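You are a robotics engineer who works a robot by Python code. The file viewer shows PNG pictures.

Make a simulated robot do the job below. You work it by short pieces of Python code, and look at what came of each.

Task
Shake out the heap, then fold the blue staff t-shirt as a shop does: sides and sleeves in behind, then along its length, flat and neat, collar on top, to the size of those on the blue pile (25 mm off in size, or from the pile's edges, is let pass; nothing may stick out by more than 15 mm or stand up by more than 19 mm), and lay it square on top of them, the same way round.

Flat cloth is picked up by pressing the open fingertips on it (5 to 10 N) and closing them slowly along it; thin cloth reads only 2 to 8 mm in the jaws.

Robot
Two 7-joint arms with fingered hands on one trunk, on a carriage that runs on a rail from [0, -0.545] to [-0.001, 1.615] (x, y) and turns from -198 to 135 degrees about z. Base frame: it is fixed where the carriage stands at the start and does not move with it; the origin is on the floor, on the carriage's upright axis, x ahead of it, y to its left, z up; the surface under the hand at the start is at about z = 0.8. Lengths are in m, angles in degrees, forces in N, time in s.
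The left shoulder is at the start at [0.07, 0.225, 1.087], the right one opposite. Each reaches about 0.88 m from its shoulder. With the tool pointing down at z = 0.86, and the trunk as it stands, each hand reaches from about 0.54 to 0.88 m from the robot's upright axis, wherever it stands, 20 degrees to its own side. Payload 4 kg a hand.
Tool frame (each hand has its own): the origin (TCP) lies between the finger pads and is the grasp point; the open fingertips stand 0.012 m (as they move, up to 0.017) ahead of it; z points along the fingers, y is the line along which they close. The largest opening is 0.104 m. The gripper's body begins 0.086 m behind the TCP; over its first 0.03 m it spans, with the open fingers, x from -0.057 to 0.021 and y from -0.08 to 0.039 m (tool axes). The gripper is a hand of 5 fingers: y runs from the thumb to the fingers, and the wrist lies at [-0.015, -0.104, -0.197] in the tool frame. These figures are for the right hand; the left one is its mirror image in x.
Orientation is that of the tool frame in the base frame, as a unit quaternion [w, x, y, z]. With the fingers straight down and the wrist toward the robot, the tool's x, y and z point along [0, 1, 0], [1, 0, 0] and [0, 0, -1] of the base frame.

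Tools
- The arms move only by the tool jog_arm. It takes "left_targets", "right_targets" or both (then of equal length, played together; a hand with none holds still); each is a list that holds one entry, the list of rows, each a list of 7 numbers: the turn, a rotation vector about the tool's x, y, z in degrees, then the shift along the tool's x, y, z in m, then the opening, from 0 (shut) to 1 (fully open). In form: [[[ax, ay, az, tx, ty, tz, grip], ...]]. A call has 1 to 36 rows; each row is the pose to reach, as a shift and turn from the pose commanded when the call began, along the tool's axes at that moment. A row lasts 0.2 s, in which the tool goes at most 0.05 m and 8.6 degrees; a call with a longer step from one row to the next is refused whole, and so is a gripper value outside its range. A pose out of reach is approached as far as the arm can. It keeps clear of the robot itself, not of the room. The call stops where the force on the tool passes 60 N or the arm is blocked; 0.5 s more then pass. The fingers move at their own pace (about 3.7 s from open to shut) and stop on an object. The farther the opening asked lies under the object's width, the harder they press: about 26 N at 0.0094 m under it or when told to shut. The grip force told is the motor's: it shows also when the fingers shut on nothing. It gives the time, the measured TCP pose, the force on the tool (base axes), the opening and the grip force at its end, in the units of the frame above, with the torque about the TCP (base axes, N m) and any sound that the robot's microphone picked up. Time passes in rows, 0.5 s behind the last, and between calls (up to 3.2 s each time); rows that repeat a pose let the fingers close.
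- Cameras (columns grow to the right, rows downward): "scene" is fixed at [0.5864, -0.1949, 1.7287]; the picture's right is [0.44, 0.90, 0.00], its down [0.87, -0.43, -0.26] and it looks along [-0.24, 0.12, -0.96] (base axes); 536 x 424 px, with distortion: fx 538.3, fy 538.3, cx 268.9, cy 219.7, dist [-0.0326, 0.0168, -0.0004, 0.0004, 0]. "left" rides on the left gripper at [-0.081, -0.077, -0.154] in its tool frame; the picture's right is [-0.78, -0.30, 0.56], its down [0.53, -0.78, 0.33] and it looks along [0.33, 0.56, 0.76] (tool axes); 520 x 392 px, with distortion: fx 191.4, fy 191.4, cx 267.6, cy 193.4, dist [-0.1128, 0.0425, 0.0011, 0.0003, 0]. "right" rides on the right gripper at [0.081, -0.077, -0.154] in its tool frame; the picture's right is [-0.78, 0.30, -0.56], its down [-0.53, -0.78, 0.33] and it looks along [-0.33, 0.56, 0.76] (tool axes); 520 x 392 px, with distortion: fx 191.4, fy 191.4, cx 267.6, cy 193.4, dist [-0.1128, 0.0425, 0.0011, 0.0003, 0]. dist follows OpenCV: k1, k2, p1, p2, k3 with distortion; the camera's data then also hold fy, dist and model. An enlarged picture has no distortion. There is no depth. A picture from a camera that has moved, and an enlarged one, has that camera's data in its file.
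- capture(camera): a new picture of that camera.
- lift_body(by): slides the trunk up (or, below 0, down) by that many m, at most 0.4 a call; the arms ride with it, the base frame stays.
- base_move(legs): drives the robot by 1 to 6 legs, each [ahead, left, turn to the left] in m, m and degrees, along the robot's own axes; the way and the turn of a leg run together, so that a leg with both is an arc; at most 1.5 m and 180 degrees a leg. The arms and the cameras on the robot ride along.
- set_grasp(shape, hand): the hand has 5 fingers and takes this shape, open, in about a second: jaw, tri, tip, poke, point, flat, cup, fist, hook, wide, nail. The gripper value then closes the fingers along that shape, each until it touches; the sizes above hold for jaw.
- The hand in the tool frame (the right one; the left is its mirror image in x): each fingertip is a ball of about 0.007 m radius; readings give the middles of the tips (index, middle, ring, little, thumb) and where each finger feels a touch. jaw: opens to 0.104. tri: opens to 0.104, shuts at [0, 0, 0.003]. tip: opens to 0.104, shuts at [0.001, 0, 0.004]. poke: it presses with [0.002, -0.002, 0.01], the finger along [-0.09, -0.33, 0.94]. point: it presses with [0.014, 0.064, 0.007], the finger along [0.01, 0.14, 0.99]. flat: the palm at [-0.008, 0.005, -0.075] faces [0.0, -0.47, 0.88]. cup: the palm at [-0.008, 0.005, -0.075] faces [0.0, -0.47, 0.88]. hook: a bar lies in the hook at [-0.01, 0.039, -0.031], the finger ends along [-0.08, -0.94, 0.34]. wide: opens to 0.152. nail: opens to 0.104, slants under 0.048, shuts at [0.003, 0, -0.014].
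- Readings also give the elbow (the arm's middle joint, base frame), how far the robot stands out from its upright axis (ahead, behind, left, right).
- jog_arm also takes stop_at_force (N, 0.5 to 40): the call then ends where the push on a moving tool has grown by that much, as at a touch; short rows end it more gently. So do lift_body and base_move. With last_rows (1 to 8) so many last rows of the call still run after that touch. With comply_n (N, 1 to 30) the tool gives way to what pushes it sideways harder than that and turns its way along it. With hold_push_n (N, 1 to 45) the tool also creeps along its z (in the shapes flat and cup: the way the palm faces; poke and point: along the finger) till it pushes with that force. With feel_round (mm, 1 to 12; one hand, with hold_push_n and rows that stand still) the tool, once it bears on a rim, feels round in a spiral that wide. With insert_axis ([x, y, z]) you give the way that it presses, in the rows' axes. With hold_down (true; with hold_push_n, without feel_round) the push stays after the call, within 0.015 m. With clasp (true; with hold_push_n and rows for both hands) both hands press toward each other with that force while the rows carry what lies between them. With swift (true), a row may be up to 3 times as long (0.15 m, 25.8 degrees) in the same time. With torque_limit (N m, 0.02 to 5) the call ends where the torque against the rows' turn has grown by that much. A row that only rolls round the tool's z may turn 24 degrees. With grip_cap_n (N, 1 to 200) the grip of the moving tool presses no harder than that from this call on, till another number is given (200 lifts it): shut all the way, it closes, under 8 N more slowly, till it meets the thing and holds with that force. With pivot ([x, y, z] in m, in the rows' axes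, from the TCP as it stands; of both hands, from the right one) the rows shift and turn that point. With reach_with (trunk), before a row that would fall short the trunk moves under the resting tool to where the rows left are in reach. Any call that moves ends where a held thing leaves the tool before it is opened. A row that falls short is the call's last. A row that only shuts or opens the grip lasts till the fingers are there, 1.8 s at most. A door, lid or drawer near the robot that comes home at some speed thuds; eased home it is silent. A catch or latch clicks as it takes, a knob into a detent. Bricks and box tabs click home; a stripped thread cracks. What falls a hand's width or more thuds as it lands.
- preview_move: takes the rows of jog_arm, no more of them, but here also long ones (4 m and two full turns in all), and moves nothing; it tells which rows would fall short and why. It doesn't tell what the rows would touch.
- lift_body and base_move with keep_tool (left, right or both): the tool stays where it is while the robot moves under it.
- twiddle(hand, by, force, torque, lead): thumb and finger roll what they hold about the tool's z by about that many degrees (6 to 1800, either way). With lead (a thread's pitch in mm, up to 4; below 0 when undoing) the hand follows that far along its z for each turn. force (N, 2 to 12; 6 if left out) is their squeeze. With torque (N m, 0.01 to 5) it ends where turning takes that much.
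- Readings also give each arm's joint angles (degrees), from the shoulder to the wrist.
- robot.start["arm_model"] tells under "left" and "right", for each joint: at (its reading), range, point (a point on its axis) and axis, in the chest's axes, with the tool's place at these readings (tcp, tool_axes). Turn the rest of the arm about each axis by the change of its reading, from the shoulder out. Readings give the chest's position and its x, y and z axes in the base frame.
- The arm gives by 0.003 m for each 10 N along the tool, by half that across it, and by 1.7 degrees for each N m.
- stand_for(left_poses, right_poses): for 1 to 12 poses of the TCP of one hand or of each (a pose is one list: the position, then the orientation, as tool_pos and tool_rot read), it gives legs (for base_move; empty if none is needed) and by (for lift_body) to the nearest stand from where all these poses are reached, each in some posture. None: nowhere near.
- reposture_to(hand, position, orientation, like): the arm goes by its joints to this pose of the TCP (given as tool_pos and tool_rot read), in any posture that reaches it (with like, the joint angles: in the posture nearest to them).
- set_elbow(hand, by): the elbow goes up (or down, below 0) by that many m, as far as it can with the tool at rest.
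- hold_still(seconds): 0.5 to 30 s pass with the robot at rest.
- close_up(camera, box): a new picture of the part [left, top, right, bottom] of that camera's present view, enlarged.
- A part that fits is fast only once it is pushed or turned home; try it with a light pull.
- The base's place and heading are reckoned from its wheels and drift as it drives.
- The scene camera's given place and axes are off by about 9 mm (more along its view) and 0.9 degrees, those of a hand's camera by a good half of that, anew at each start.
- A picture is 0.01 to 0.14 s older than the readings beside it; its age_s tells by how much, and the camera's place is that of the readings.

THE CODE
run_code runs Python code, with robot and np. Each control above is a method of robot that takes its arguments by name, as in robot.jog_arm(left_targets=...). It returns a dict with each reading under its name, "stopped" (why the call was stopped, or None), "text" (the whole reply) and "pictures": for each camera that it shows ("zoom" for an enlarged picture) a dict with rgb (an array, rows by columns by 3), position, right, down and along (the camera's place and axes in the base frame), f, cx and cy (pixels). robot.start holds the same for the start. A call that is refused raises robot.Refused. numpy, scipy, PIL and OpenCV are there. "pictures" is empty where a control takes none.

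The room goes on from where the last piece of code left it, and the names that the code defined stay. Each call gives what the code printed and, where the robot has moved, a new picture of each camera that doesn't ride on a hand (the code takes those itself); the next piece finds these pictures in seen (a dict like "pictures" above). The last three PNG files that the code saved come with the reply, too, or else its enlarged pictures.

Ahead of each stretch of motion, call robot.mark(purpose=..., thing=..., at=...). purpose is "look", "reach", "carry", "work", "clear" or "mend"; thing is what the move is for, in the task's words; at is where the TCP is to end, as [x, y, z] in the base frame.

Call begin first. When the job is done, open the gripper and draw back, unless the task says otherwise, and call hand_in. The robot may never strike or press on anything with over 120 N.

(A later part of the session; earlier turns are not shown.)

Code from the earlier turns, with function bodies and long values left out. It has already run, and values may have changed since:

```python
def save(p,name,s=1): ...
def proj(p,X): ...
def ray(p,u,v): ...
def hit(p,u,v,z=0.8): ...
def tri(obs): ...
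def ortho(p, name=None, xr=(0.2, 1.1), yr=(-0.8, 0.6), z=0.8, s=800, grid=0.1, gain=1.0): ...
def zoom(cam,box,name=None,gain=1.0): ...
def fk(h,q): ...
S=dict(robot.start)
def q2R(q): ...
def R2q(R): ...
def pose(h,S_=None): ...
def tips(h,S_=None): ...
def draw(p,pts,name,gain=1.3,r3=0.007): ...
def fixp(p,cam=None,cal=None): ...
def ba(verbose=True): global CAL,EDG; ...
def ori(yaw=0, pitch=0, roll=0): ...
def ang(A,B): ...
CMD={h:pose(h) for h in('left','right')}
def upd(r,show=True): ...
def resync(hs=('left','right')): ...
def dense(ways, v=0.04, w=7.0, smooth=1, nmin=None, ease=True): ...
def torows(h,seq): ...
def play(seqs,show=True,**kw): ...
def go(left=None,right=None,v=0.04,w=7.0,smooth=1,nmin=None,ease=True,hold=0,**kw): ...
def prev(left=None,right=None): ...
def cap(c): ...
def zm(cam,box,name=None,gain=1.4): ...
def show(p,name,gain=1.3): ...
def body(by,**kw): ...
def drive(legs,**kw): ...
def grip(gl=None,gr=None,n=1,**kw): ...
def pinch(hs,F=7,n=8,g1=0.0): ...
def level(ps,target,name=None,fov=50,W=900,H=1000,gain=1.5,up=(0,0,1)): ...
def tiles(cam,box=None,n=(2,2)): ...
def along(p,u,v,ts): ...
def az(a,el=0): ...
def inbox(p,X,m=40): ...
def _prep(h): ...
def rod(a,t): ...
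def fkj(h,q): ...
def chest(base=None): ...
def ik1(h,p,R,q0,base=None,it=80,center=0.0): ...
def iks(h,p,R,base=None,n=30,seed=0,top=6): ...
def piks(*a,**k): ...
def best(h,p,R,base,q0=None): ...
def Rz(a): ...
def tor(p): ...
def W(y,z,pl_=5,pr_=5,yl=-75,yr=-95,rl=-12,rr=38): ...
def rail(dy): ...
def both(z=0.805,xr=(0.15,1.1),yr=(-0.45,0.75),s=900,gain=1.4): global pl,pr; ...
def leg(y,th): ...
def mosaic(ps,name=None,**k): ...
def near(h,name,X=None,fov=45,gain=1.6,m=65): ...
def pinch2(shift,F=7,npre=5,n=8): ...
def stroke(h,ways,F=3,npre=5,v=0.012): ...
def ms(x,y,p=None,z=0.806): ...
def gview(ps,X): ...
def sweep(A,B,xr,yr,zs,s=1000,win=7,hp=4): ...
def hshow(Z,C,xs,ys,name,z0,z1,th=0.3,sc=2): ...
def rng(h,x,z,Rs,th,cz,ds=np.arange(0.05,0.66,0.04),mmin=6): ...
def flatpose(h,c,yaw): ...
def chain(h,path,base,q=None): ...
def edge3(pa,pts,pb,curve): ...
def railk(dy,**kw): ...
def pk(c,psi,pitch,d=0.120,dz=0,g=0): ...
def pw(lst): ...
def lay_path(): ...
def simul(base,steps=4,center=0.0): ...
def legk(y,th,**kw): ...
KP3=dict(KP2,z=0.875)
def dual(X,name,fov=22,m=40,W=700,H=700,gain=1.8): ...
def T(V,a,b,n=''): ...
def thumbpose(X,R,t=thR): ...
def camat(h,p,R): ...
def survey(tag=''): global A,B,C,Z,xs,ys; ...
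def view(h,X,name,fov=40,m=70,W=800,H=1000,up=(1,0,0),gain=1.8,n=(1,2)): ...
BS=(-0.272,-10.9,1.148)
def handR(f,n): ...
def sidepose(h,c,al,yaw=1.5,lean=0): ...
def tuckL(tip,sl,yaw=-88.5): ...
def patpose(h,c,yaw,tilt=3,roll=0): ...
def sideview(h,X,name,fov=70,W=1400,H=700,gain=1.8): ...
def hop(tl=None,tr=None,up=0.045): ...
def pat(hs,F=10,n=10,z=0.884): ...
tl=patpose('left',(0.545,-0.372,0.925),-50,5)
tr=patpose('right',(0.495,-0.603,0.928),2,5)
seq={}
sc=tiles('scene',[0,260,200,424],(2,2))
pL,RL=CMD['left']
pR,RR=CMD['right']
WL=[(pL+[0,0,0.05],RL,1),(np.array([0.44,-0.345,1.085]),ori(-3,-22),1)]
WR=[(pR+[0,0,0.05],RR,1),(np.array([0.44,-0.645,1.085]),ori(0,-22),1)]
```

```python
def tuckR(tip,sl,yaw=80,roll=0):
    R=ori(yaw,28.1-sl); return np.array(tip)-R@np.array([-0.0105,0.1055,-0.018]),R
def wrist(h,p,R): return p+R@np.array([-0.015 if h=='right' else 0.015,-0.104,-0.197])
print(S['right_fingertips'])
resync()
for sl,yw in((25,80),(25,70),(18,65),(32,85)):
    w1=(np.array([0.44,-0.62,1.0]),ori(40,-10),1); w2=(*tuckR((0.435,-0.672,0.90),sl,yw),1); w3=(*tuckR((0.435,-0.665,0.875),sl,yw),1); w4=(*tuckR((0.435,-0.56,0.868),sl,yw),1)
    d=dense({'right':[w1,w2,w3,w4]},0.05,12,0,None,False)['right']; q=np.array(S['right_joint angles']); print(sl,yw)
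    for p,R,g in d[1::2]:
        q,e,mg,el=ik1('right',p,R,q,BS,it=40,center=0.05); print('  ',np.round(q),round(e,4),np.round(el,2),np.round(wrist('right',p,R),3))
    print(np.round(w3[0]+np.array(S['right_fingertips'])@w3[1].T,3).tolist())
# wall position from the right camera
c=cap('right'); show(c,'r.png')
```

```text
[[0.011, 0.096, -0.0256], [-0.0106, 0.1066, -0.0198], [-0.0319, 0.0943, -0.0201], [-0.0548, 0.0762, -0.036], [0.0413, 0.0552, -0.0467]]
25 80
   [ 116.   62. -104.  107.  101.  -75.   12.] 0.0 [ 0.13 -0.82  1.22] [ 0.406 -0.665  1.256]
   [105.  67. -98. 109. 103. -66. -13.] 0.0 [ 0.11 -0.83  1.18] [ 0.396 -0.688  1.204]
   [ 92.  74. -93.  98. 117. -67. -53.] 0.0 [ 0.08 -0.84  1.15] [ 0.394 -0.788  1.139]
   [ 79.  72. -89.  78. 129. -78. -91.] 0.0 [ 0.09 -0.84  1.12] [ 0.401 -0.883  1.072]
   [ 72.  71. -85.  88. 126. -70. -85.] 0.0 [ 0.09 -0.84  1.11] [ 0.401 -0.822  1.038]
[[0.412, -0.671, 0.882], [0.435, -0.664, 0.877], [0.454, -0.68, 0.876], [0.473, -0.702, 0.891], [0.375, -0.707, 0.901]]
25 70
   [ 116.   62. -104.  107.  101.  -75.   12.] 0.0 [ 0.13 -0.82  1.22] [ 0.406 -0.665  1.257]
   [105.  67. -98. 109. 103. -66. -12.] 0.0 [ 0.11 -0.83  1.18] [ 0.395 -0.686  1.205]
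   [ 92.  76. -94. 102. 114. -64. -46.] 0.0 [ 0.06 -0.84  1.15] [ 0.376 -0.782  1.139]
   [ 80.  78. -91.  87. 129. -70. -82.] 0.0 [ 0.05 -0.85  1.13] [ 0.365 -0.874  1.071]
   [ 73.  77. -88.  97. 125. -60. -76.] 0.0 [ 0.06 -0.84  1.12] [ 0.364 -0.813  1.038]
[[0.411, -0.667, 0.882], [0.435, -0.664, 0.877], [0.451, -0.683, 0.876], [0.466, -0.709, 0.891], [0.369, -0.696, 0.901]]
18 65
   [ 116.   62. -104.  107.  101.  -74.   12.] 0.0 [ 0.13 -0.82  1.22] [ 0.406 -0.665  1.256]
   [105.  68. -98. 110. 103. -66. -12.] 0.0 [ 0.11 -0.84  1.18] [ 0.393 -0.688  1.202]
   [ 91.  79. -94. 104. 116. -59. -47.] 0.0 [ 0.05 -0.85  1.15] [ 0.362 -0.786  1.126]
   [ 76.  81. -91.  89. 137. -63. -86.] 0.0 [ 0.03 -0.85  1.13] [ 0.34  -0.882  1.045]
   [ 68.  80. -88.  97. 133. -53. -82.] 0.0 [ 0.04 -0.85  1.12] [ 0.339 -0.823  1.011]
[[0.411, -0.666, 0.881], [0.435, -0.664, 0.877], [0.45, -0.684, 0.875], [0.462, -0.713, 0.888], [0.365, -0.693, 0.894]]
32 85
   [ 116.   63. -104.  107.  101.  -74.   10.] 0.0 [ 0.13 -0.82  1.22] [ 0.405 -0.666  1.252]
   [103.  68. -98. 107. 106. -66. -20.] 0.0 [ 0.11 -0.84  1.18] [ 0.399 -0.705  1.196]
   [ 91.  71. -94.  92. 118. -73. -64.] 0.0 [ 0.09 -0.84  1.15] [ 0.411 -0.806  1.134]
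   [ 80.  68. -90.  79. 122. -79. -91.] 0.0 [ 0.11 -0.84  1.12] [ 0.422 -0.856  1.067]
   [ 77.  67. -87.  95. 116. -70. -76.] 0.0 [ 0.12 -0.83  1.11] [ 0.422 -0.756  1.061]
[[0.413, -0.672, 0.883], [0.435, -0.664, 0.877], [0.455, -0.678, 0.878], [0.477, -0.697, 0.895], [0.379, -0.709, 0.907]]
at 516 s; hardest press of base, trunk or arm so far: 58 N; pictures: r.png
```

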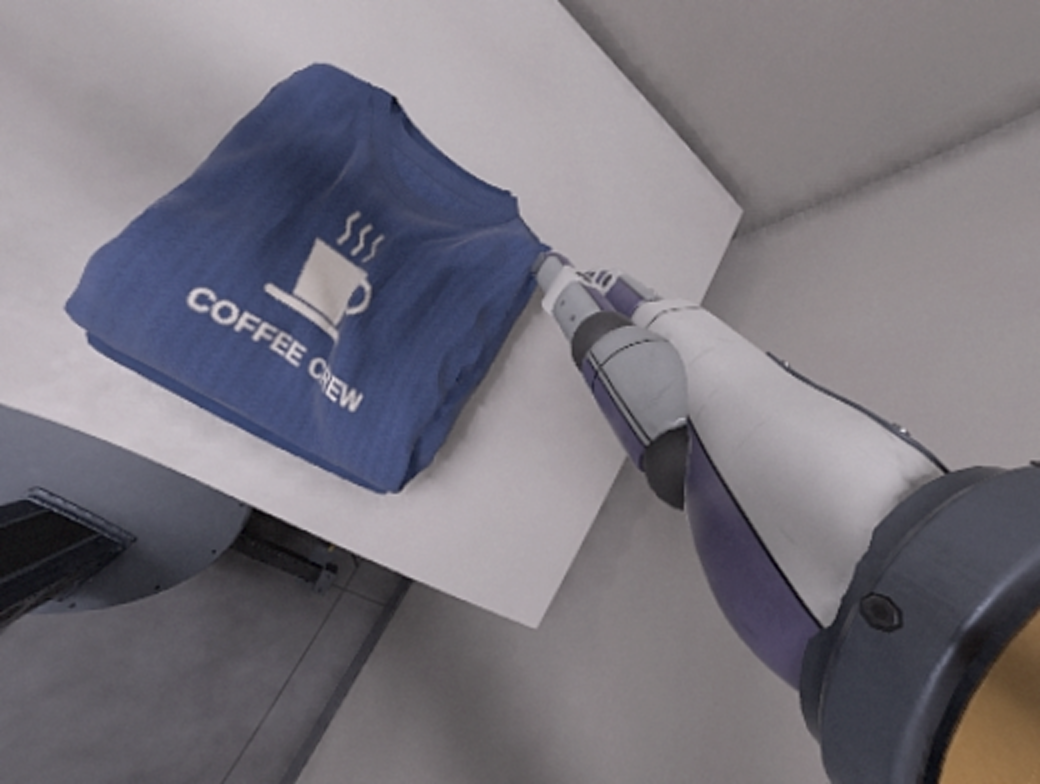

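```python
def tuckR(tip,sl,yaw=80):
    R=ori(yaw,28.1-sl); return np.array(tip)-R@np.array([-0.0106,0.1066,-0.0198]),R
w1=(np.array([0.44,-0.61,0.995]),ori(40,-10),1); w2=(*tuckR((0.438,-0.648,0.915),25,80),1); w3=(*tuckR((0.438,-0.648,0.885),25,80),1)
prev(right=[w1,w2,w3])
robot.mark(purpose='reach',thing='blue staff t-shirt (right edge of the lower half)',at=[float(v) for v in w3[0]])
r=go(right=[w1,w2,w3],v=0.03,w=7.5)
print(np.round(tips('right'),3),S['right_elbow'],wrist('right',*pose('right')))
V1=view('right',(0.46,-0.63,0.872),'r.png',fov=45,m=110,W=1300,H=900,up=(0,0,1))
V2=view('left',(0.47,-0.63,0.872),'l.png',fov=36,m=80,W=700,H=1100)
```

```text
every row is in reach
right fingertips at the last pose, as now bent (base frame): [[0.415, -0.656, 0.889], [0.439, -0.65, 0.885], [0.457, -0.665, 0.884], [0.477, -0.688, 0.899], [0.378, -0.691, 0.909]]
t 519.5 stopped None base [0.0004, -0.2723, -10.9] chest z 1.1487
  left [0.4427, -0.3498, 1.0833] F [0.1, 0.5, 0.8] gap 0.0 gf 0.0 q [106.2, 20.4, -81.2, 102.8, 93.5, -101.5, 90.2]
  right [0.4094, -0.7508, 0.8585] F [0.1, 0.3, 0.0] gap 0.0959 gf 0.0 q [91.3, 70.0, -109.2, 79.7, 136.1, -71.0, -95.5]
[[ 0.416 -0.656  0.889]
 [ 0.439 -0.649  0.884]
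 [ 0.458 -0.665  0.884]
 [ 0.477 -0.688  0.899]
 [ 0.378 -0.692  0.908]] [0.098, -0.836, 1.145] [ 0.40241954 -0.8660534   1.04959664]
at 520 s; hardest press of base, trunk or arm so far: 58 N; pictures: scene, r.png, l.png
```

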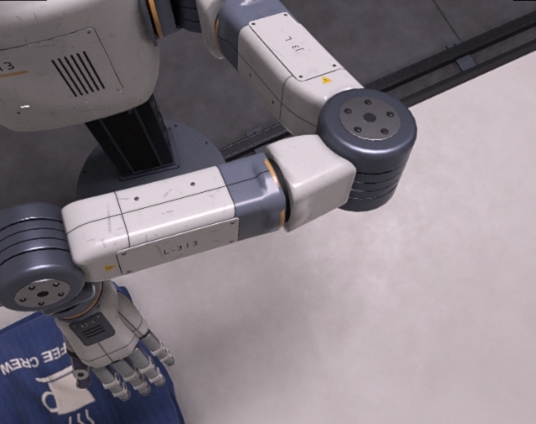

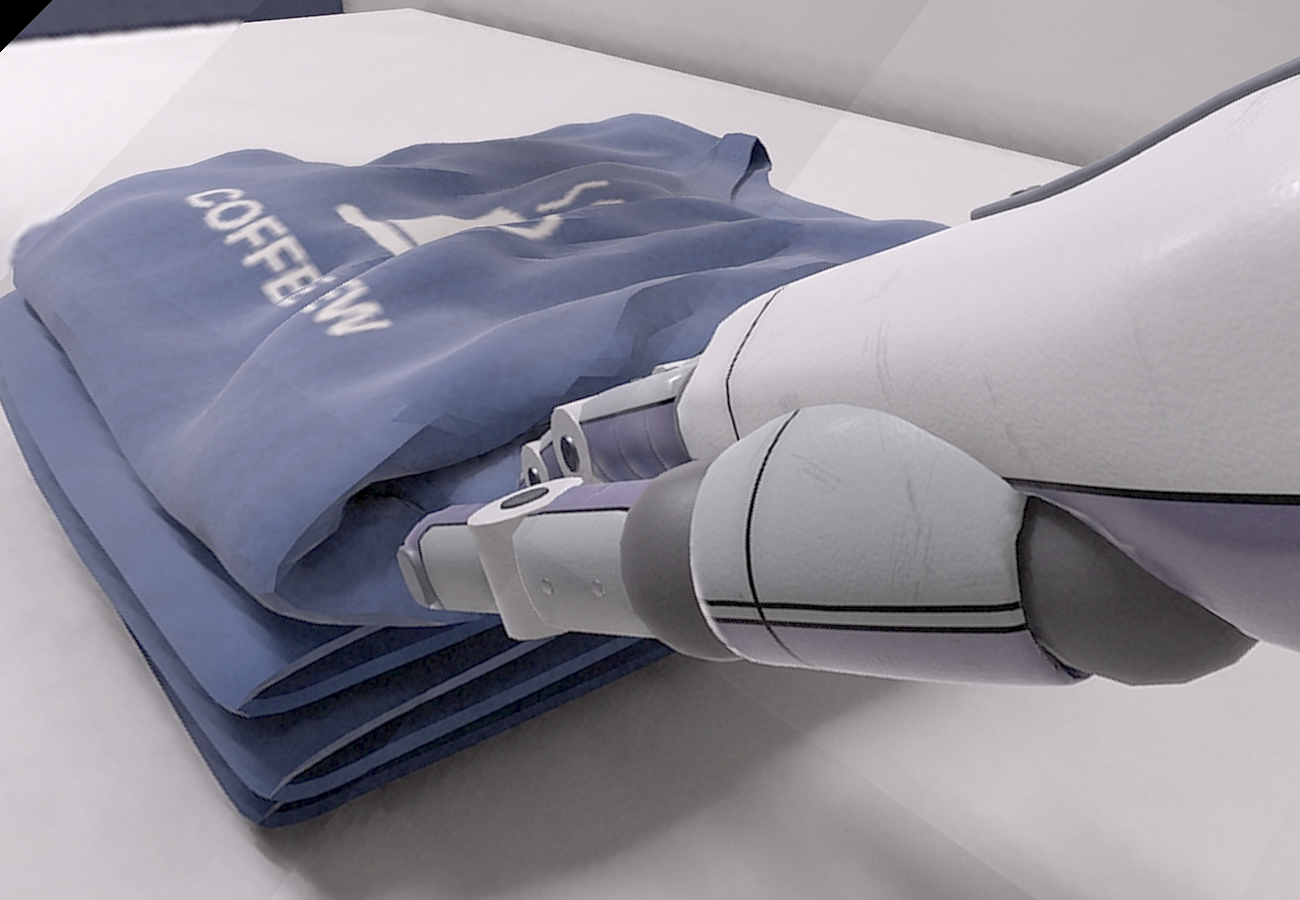

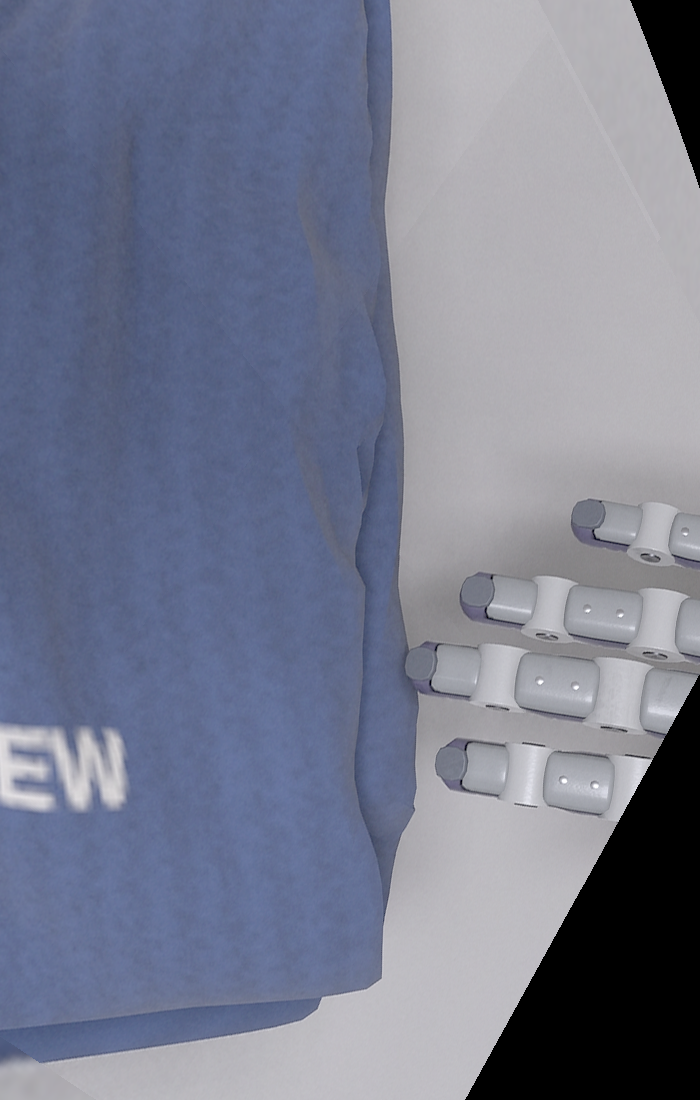

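```python
def oncurve(Va,pa,Vb,cb):
    # point pa in view Va, polyline cb in view Vb
    cb=np.array(cb,float); best_=None
    for i in range(len(cb)-1):
        for t in np.linspace(0,1,40):
            X,e=tri([(Va,*pa),(Vb,*(cb[i]*(1-t)+cb[i+1]*t))])
            if best_ is None or e[0]<best_[1]: best_=(X,e[0])
    return np.round(best_[0],4),round(best_[1]*1000,1)
ce=[(381,980),(381,880),(357,790),(360,700),(363,580),(375,480)]
for p_ in[(277,590),(300,535),(360,482),(450,462),(525,440)]: print(p_,oncurve(V1,p_,V2,ce))
ch=[(381,980),(388,900),(413,810),(418,700),(400,580)]
for p_ in[(300,612),(370,626),(440,625)]: print(p_,oncurve(V1,p_,V2,ch))
print(tri([(V1,242,715),(V2,315,1012)]))
```

```text
(277, 590) (array([ 0.365 , -0.6368,  0.8757]), np.float64(0.1))
(300, 535) (array([ 0.3724, -0.6327,  0.8833]), np.float64(0.1))
(360, 482) (array([ 0.387 , -0.6298,  0.8888]), np.float64(0.0))
(450, 462) (array([ 0.4086, -0.6261,  0.8844]), np.float64(0.1))
(525, 440) (array([ 0.4274, -0.6265,  0.8839]), np.float64(0.0))
(300, 612) (array([ 0.3678, -0.6398,  0.871 ]), np.float64(0.0))
(370, 626) (array([ 0.3795, -0.6444,  0.8649]), np.float64(0.0))
(440, 625) (array([ 0.392 , -0.6495,  0.8625]), np.float64(0.1))
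(array([ 0.35275217, -0.63278218,  0.84703695]), [np.float64(0.0015419000155549305), np.float64(0.0015419000155550506)])
at 520 s; hardest press of base, trunk or arm so far: 58 N; pictures: none, as the robot has not moved
```

```python
w1=(*tuckR((0.437,-0.638,0.874),24,82),1); w2=(*tuckR((0.437,-0.59,0.873),22,82),1)
robot.mark(purpose='work',thing='blue staff t-shirt (tuck in the lower half on the right)',at=[float(v) for v in w2[0]])
r=go(right=[w1,w2],v=0.009,w=3,ease=False,smooth=0)
print(np.round(tips('right'),3),S['right_touch'])
V1=view('right',(0.45,-0.62,0.872),'r.png',fov=50,m=110,W=1300,H=900,up=(0,0,1))
V2=view('left',(0.47,-0.63,0.872),'l.png',fov=36,m=80,W=700,H=1100)
```

```text
t 521.5 stopped None base [0.0004, -0.2723, -10.9] chest z 1.1487
  left [0.4427, -0.3499, 1.0832] F [0.2, 0.5, 1.0] gap 0.0 gf 0.0 q [106.2, 20.4, -81.2, 102.8, 93.5, -101.5, 90.2]
  right [0.4129, -0.6921, 0.8412] F [-0.2, -1.1, 0.7] gap 0.0959 gf 0.0 q [87.3, 68.0, -107.5, 85.8, 136.8, -65.3, -93.4]
[[ 0.415 -0.599  0.877]
 [ 0.438 -0.591  0.872]
 [ 0.458 -0.606  0.871]
 [ 0.477 -0.629  0.885]
 [ 0.379 -0.637  0.893]] [None, None, None, [-0.0543, 0.0715, -0.0306], None]
at 522 s; hardest press of base, trunk or arm so far: 58 N; pictures: scene, r.png, l.png
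```

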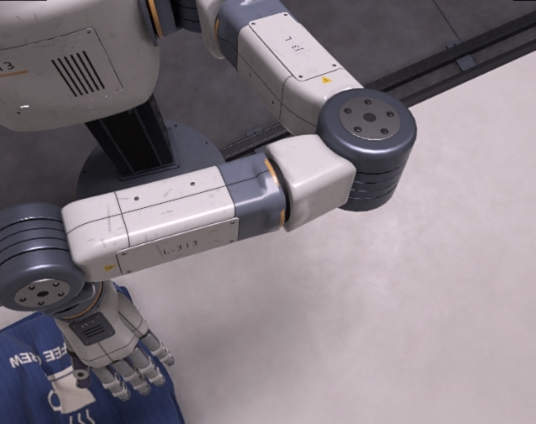

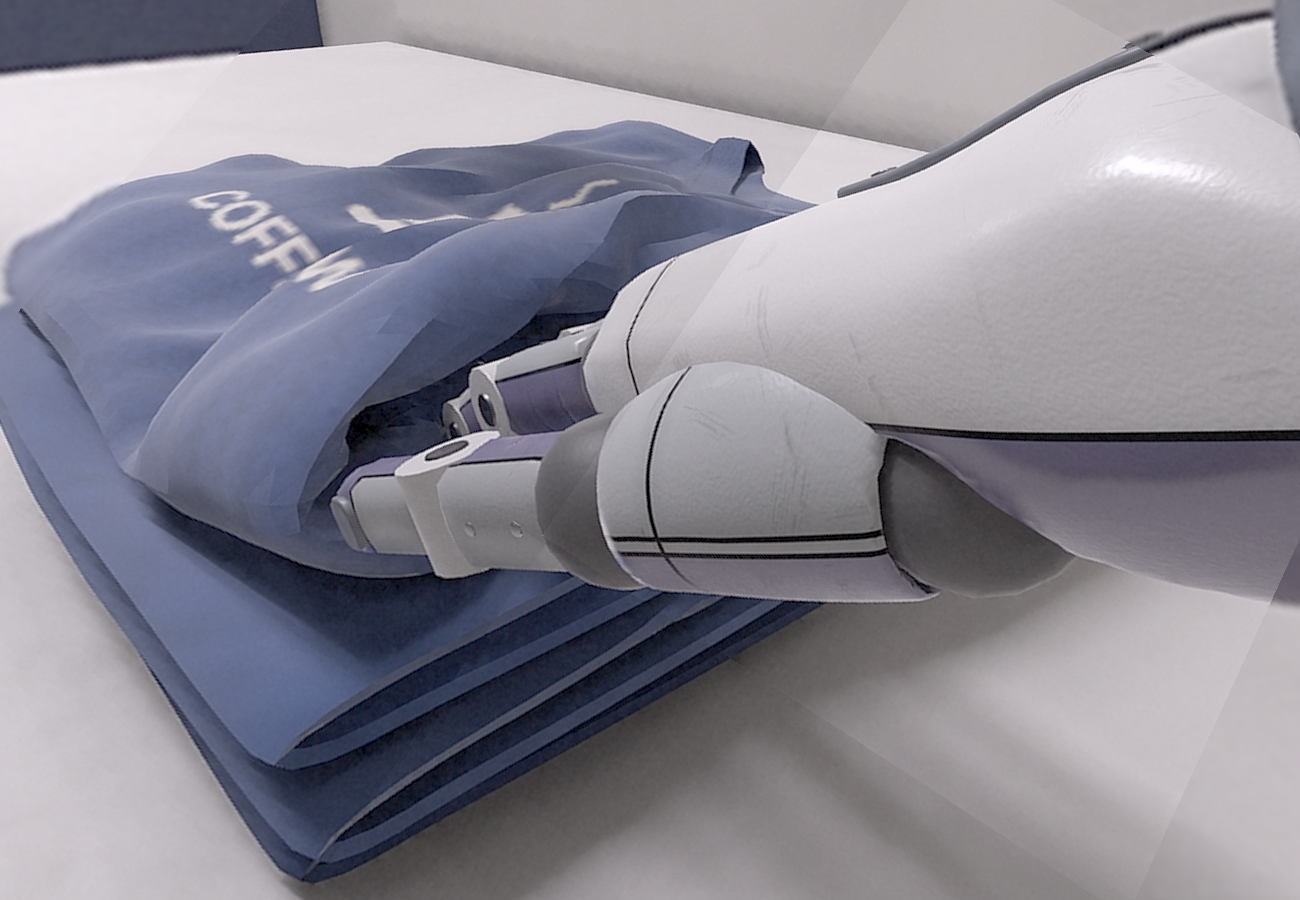

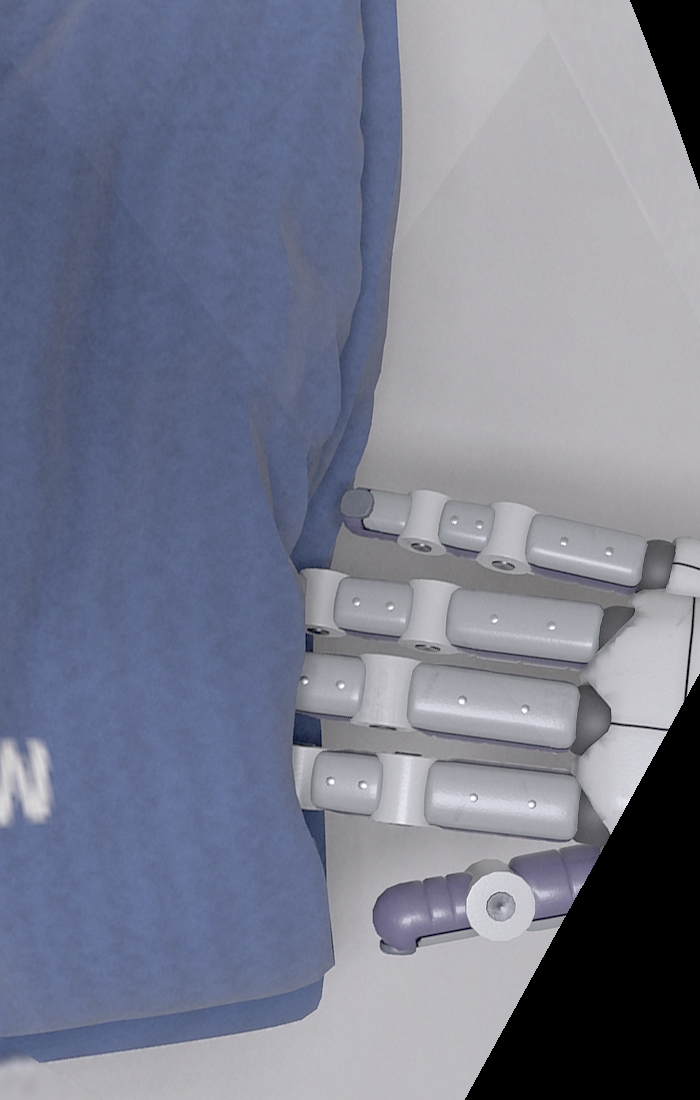

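```python
print(hit(V2,322,735,0.862),hit(V2,333,565,0.862),hit(V2,375,400,0.862),hit(V2,402,150,0.862),hit(V2,334,965,0.876),hit(V2,295,735,0.90))
c=cap('left'); uv=proj(c,np.array([[0.32,-0.33,0.87],[0.32,-0.67,0.87],[0.73,-0.67,0.87],[0.73,-0.33,0.87]]))
bxL=[max(0,uv[:,0].min()),max(0,uv[:,1].min()),min(520,uv[:,0].max()),min(392,uv[:,1].max())]
A=tiles('left',bxL,(3,3)); mosaic(A,'l.png',**KP3);
```

```text
[ 0.4232393  -0.62706555  0.862     ] [ 0.4669705  -0.63015702  0.862     ] [ 0.51130603 -0.64252288  0.862     ] [ 0.58064758 -0.65090543  0.862     ] [ 0.36759619 -0.6235782   0.876     ] [ 0.42378964 -0.60160362  0.9       ]
at 522 s; hardest press of base, trunk or arm so far: 58 N; pictures: l.png
```

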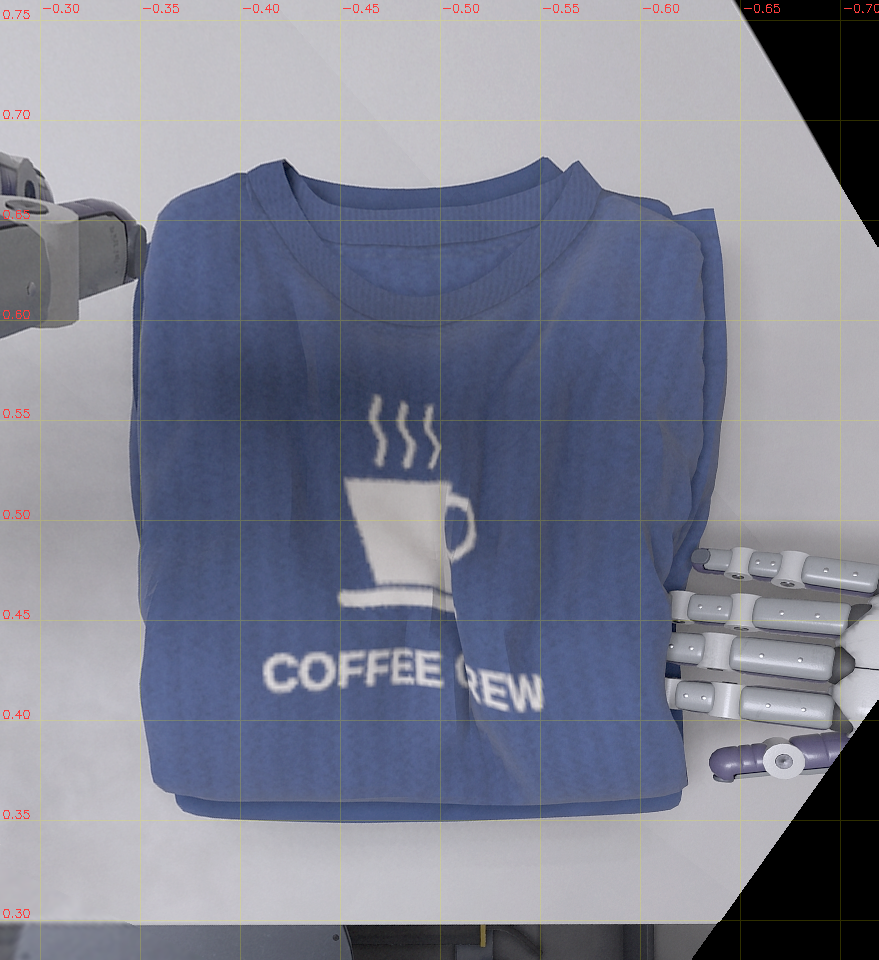

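```python
for z in(0.858,0.865):
    print(z,[np.round(hit(V1,u,v,z),3).tolist() for u,v in[(300,565),(380,578),(430,575),(590,585),(640,590)]])
print(V1['position'])
V3=view('right',(0.42,-0.62,0.865),'r.png',fov=22,m=50,W=1300,H=800,up=(0,0,1),gain=2.2)
V4=view('left',(0.44,-0.62,0.865),'l.png',fov=16,m=36,W=800,H=1000,gain=2.2)
```

```text
0.858 [[0.376, -0.592, 0.858], [0.388, -0.607, 0.858], [0.396, -0.612, 0.858], [0.42, -0.637, 0.858], [0.427, -0.645, 0.858]]
0.865 [[0.374, -0.602, 0.865], [0.384, -0.616, 0.865], [0.392, -0.621, 0.865], [0.415, -0.644, 0.865], [0.421, -0.652, 0.865]]
[ 0.3272073  -0.7679824   0.98090265]
at 522 s; hardest press of base, trunk or arm so far: 58 N; pictures: r.png, l.png
```

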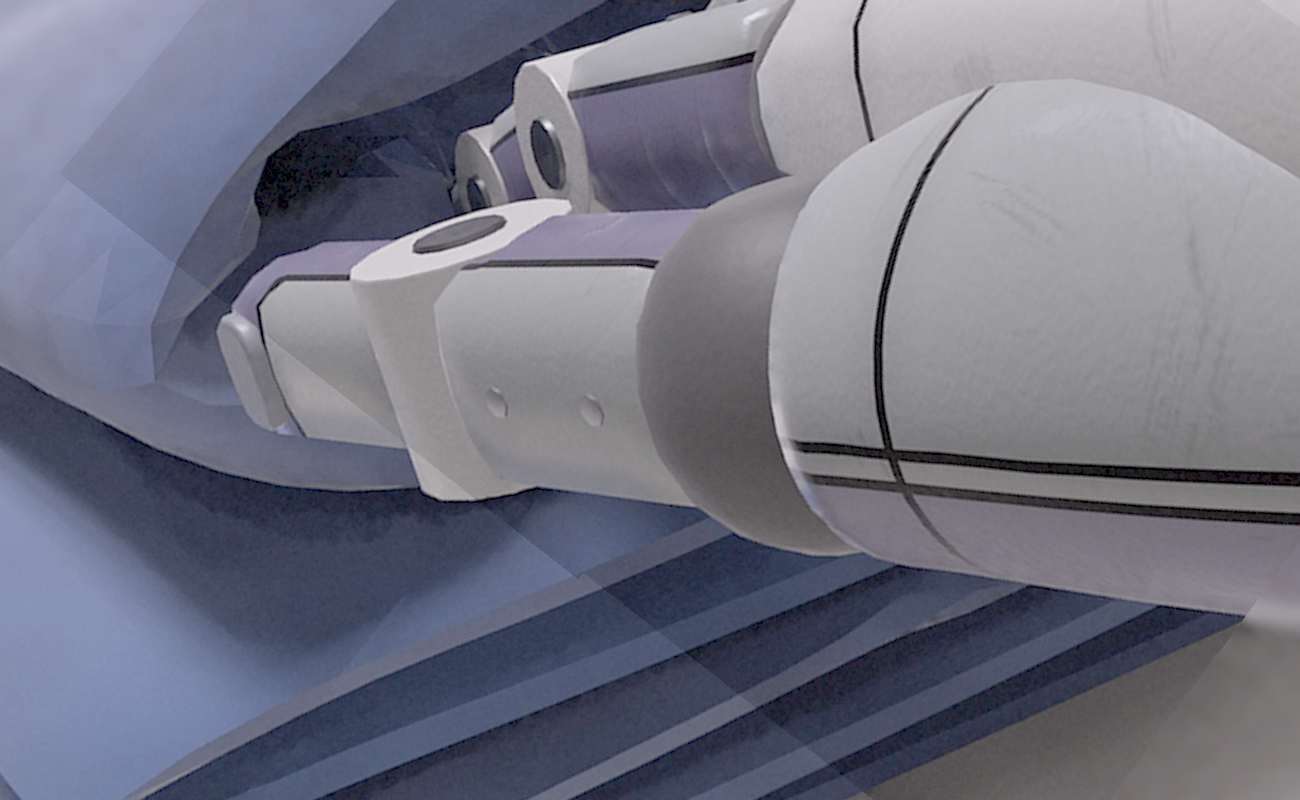

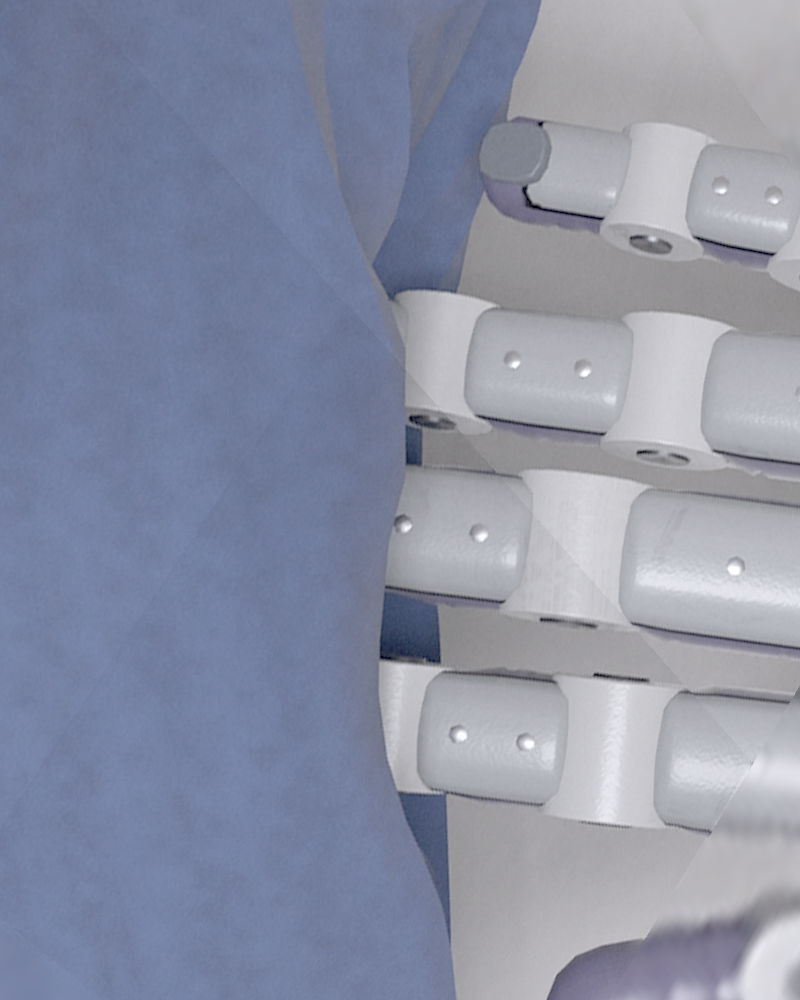

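```python
w1=(*tuckR((0.437,-0.601,0.873),22,82),1); w2=(*tuckR((0.437,-0.603,0.888),22,82),1); w3=(*tuckR((0.445,-0.648,0.888),24,82),1)
r=go(right=[w1,w2,w3],v=0.008,w=3,ease=False,smooth=0)
print(np.round(tips('right'),3))
V1=view('right',(0.46,-0.63,0.872),'r.png',fov=45,m=110,W=1300,H=900,up=(0,0,1))
A=tiles('left',bxL,(3,3)); mosaic(A,'l.png',**KP3);
```

```text
t 524.1 stopped None base [0.0004, -0.2723, -10.9] chest z 1.1478
  left [0.4427, -0.3498, 1.0832] F [0.1, 0.4, 0.9] gap 0.0 gf 0.1 q [106.3, 20.4, -81.2, 102.7, 93.5, -101.6, 90.2]
  right [0.4203, -0.7504, 0.8601] F [0.2, 0.4, 0.0] gap 0.0959 gf 0.1 q [89.8, 67.3, -107.3, 75.6, 137.5, -74.1, -97.9]
[[ 0.423 -0.656  0.893]
 [ 0.445 -0.649  0.888]
 [ 0.465 -0.663  0.887]
 [ 0.485 -0.686  0.902]
 [ 0.387 -0.693  0.911]]
at 524 s; hardest press of base, trunk or arm so far: 58 N; pictures: scene, r.png, l.png
```

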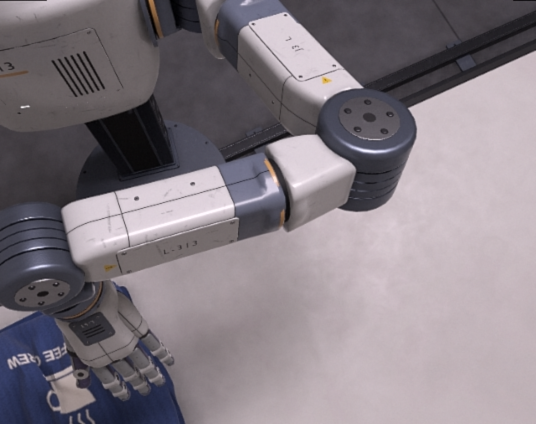

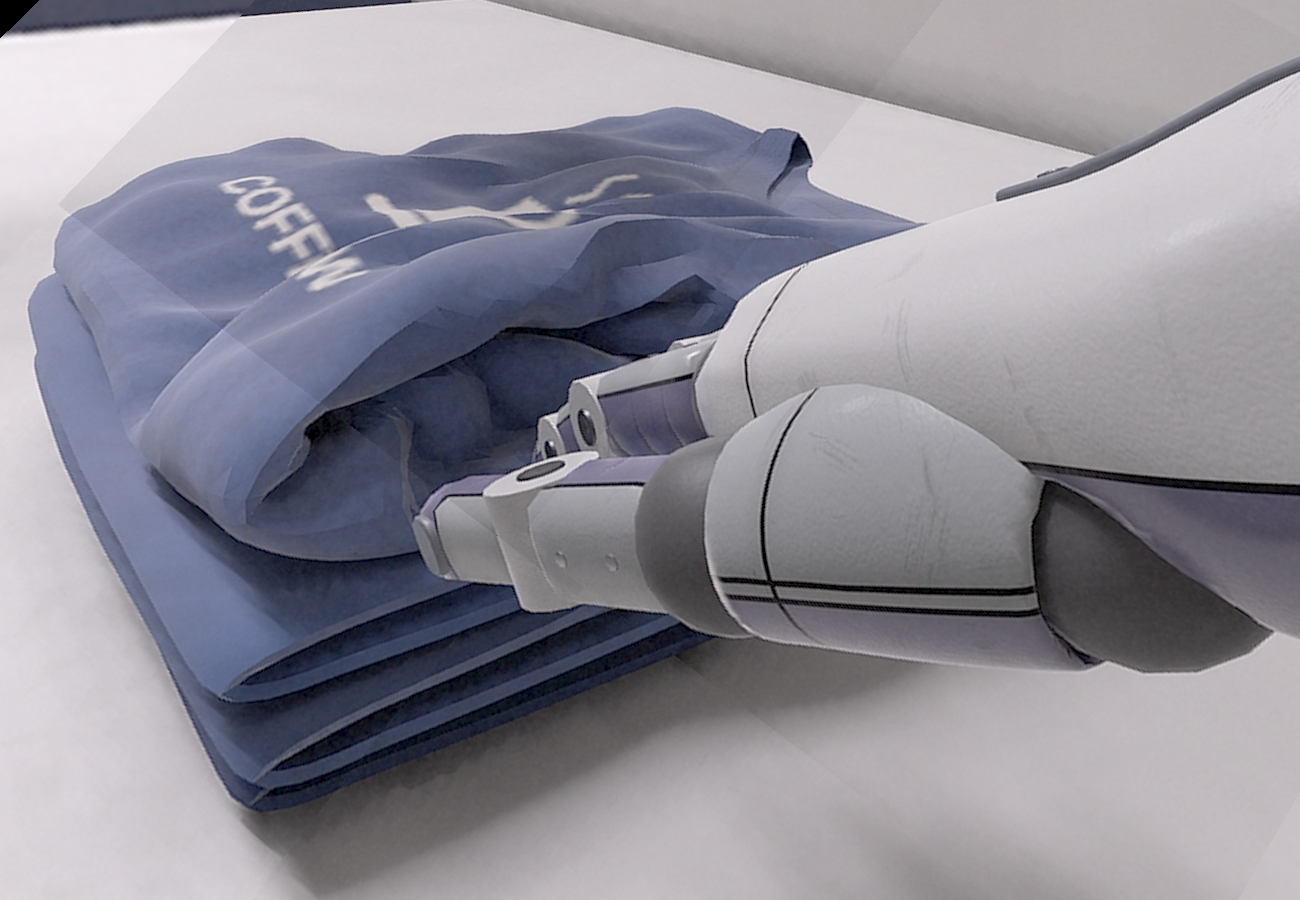

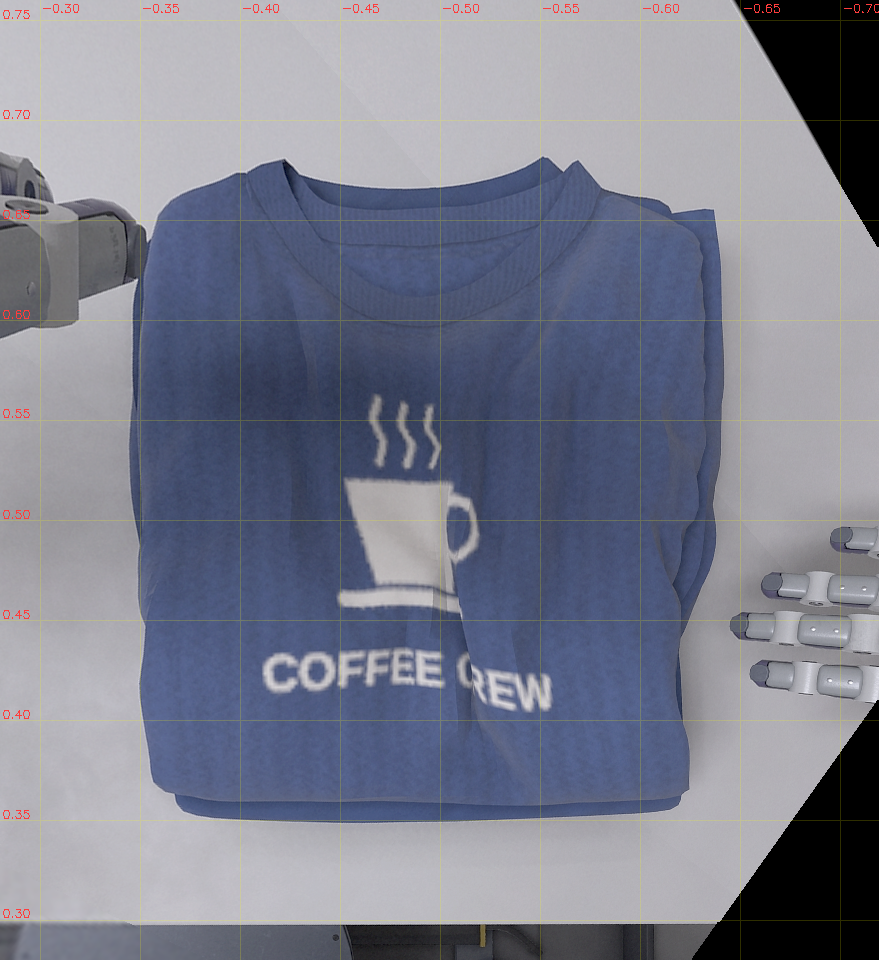

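```python
w1=(*tuckR((0.565,-0.648,0.886),27,72),1)
prev(right=[w1])
robot.mark(purpose='reach',thing='blue staff t-shirt (far right edge of the lower half)',at=[float(v) for v in w1[0]])
r=go(right=[w1],v=0.025,w=4)
print(np.round(tips('right'),3),S['right_elbow'],wrist('right',*pose('right')))
V1=view('right',(0.56,-0.63,0.872),'r.png',fov=50,m=120,W=1300,H=900,up=(0,0,1))
V2=view('left',(0.53,-0.63,0.872),'l.png',fov=40,m=80,W=700,H=1100)
```

```text
every row is in reach
right fingertips at the last pose, as now bent (base frame): [[0.542, -0.653, 0.891], [0.565, -0.65, 0.886], [0.582, -0.668, 0.886], [0.598, -0.693, 0.902], [0.5, -0.682, 0.912]]
t 525.9 stopped None base [0.0004, -0.2723, -10.9] chest z 1.1489
  left [0.4428, -0.3499, 1.0831] F [0.0, 0.6, 0.9] gap 0.0 gf 0.0 q [106.2, 20.4, -81.3, 102.8, 93.4, -101.5, 90.3]
  right [0.5224, -0.7463, 0.8638] F [-0.2, 0.5, 0.0] gap 0.0959 gf 0.1 q [88.8, 51.9, -106.4, 57.2, 138.5, -71.3, -90.4]
[[ 0.542 -0.652  0.891]
 [ 0.565 -0.649  0.886]
 [ 0.582 -0.667  0.885]
 [ 0.598 -0.692  0.901]
 [ 0.5   -0.682  0.911]] [0.197, -0.797, 1.139] [ 0.50348185 -0.85284849  1.05909343]
at 526 s; hardest press of base, trunk or arm so far: 58 N; pictures: scene, r.png, l.png
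```

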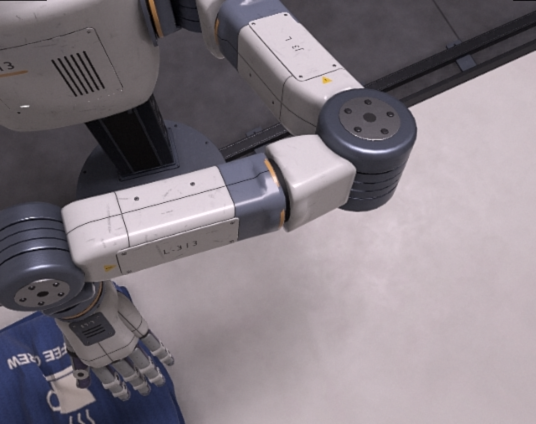

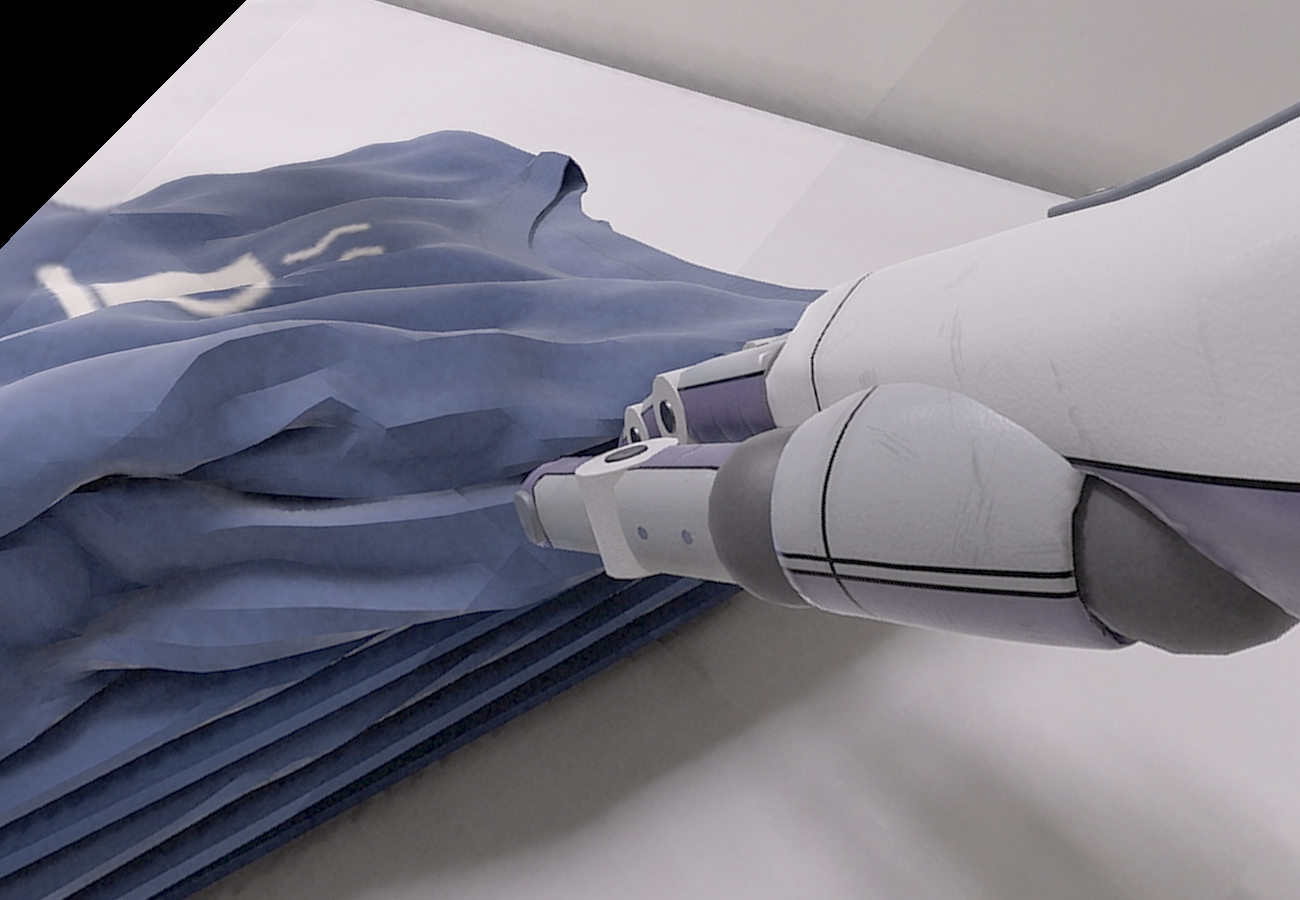

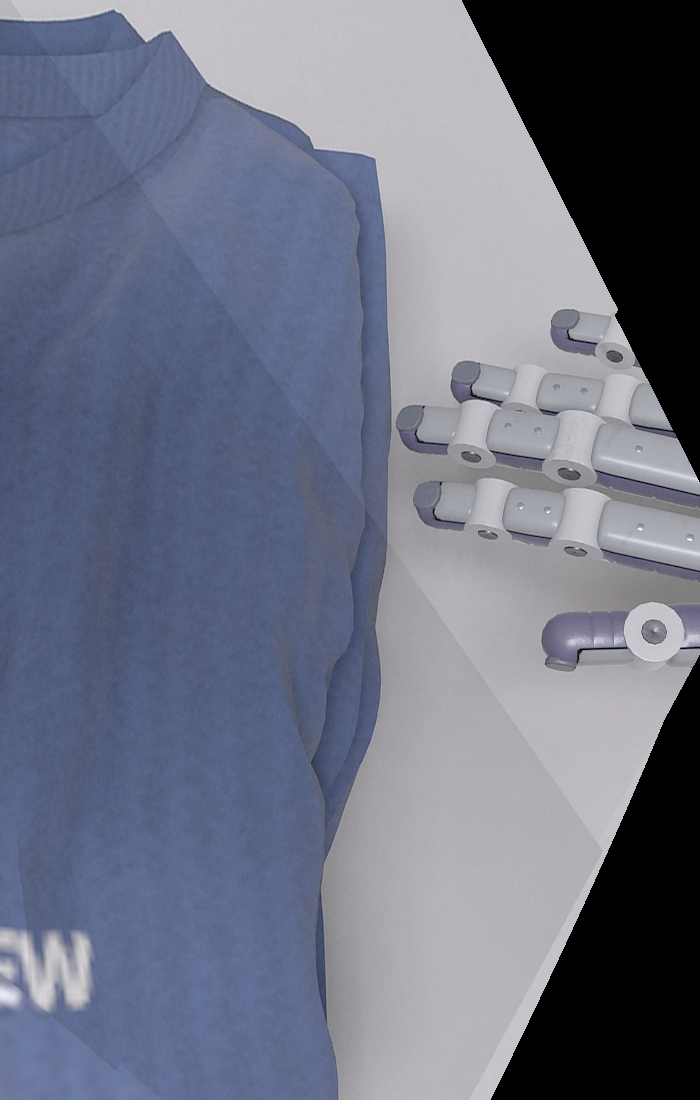

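```python
sil=[(322,880),(345,800),(378,710),(381,670),(377,620),(387,545),(391,430),(386,260),(375,160)]
upr=[(322,820),(345,745),(366,680),(372,620),(387,545),(391,430)]
tope=[(312,765),(330,680),(352,620),(362,520),(362,400)]
for p_ in[(150,672),(250,665),(380,628),(470,612),(590,578)]: print('low',p_,oncurve(V1,p_,V2,sil))
for p_ in[(230,500),(320,522),(430,515),(510,500)]: print('up',p_,oncurve(V1,p_,V2,upr))
for p_ in[(200,480),(330,498),(450,487),(540,465)]: print('top',p_,oncurve(V1,p_,V2,tope))
print('corner',hit(V2,375,160,0.86),hit(V2,375,160,0.855))
```

```text
low (150, 672) (array([ 0.4362, -0.6241,  0.8665]), np.float64(0.1))
low (250, 665) (array([ 0.453 , -0.631 ,  0.8632]), np.float64(0.0))
low (380, 628) (array([ 0.4781, -0.6399,  0.8652]), np.float64(0.1))
low (470, 612) (array([ 0.4969, -0.645 ,  0.8627]), np.float64(0.0))
low (590, 578) (array([ 0.5273, -0.6482,  0.8583]), np.float64(0.1))
up (230, 500) (array([ 0.4613, -0.6148,  0.8924]), np.float64(0.1))
up (320, 522) (array([ 0.4756, -0.6232,  0.8849]), np.float64(0.1))
up (430, 515) (array([ 0.497 , -0.631 ,  0.8813]), np.float64(0.1))
up (510, 500) (array([ 0.5152, -0.6348,  0.8793]), np.float64(0.0))
top (200, 480) (array([ 0.4617, -0.6068,  0.8947]), np.float64(3.4))
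top (330, 498) (array([ 0.481 , -0.6156,  0.8844]), np.float64(0.0))
top (450, 487) (array([ 0.5054, -0.6249,  0.8817]), np.float64(0.0))
top (540, 465) (array([ 0.5273, -0.6286,  0.8804]), np.float64(0.2))
corner [ 0.66336118 -0.64515899  0.86      ] [ 0.66635004 -0.64782217  0.855     ]
at 526 s; hardest press of base, trunk or arm so far: 58 N; pictures: none, as the robot has not moved
```

```python
w0=(*tuckR((0.578,-0.644,0.882),26,76),1); w1=(*tuckR((0.578,-0.641,0.870),25,77),1); w2=(*tuckR((0.578,-0.617,0.870),25,77),1)
robot.mark(purpose='work',thing='blue staff t-shirt (tuck in the lower half at the far right)',at=[float(v) for v in w2[0]])
r=go(right=[w0,w1,w2],v=0.007,w=3,ease=False,smooth=0)
print(np.round(tips('right'),3))
V1=view('right',(0.56,-0.62,0.872),'r.png',fov=50,m=120,W=1300,H=900,up=(0,0,1))
A=tiles('left',bxL,(3,3)); mosaic(A,'l.png',**KP3);
```

```text
t 528.1 stopped None base [0.0004, -0.2723, -10.9] chest z 1.1489
  left [0.4427, -0.35, 1.0831] F [0.2, 0.6, 1.0] gap 0.0 gf 0.0 q [106.1, 20.4, -81.3, 102.8, 93.4, -101.5, 90.3]
  right [0.5442, -0.7183, 0.8442] F [0.0, -0.1, 0.1] gap 0.0959 gf 0.1 q [84.3, 45.6, -102.9, 50.4, 139.5, -73.8, -95.4]
[[ 0.556 -0.624  0.875]
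 [ 0.579 -0.619  0.87 ]
 [ 0.597 -0.635  0.869]
 [ 0.615 -0.659  0.884]
 [ 0.516 -0.657  0.894]]
at 528 s; hardest press of base, trunk or arm so far: 58 N; pictures: scene, r.png, l.png
```

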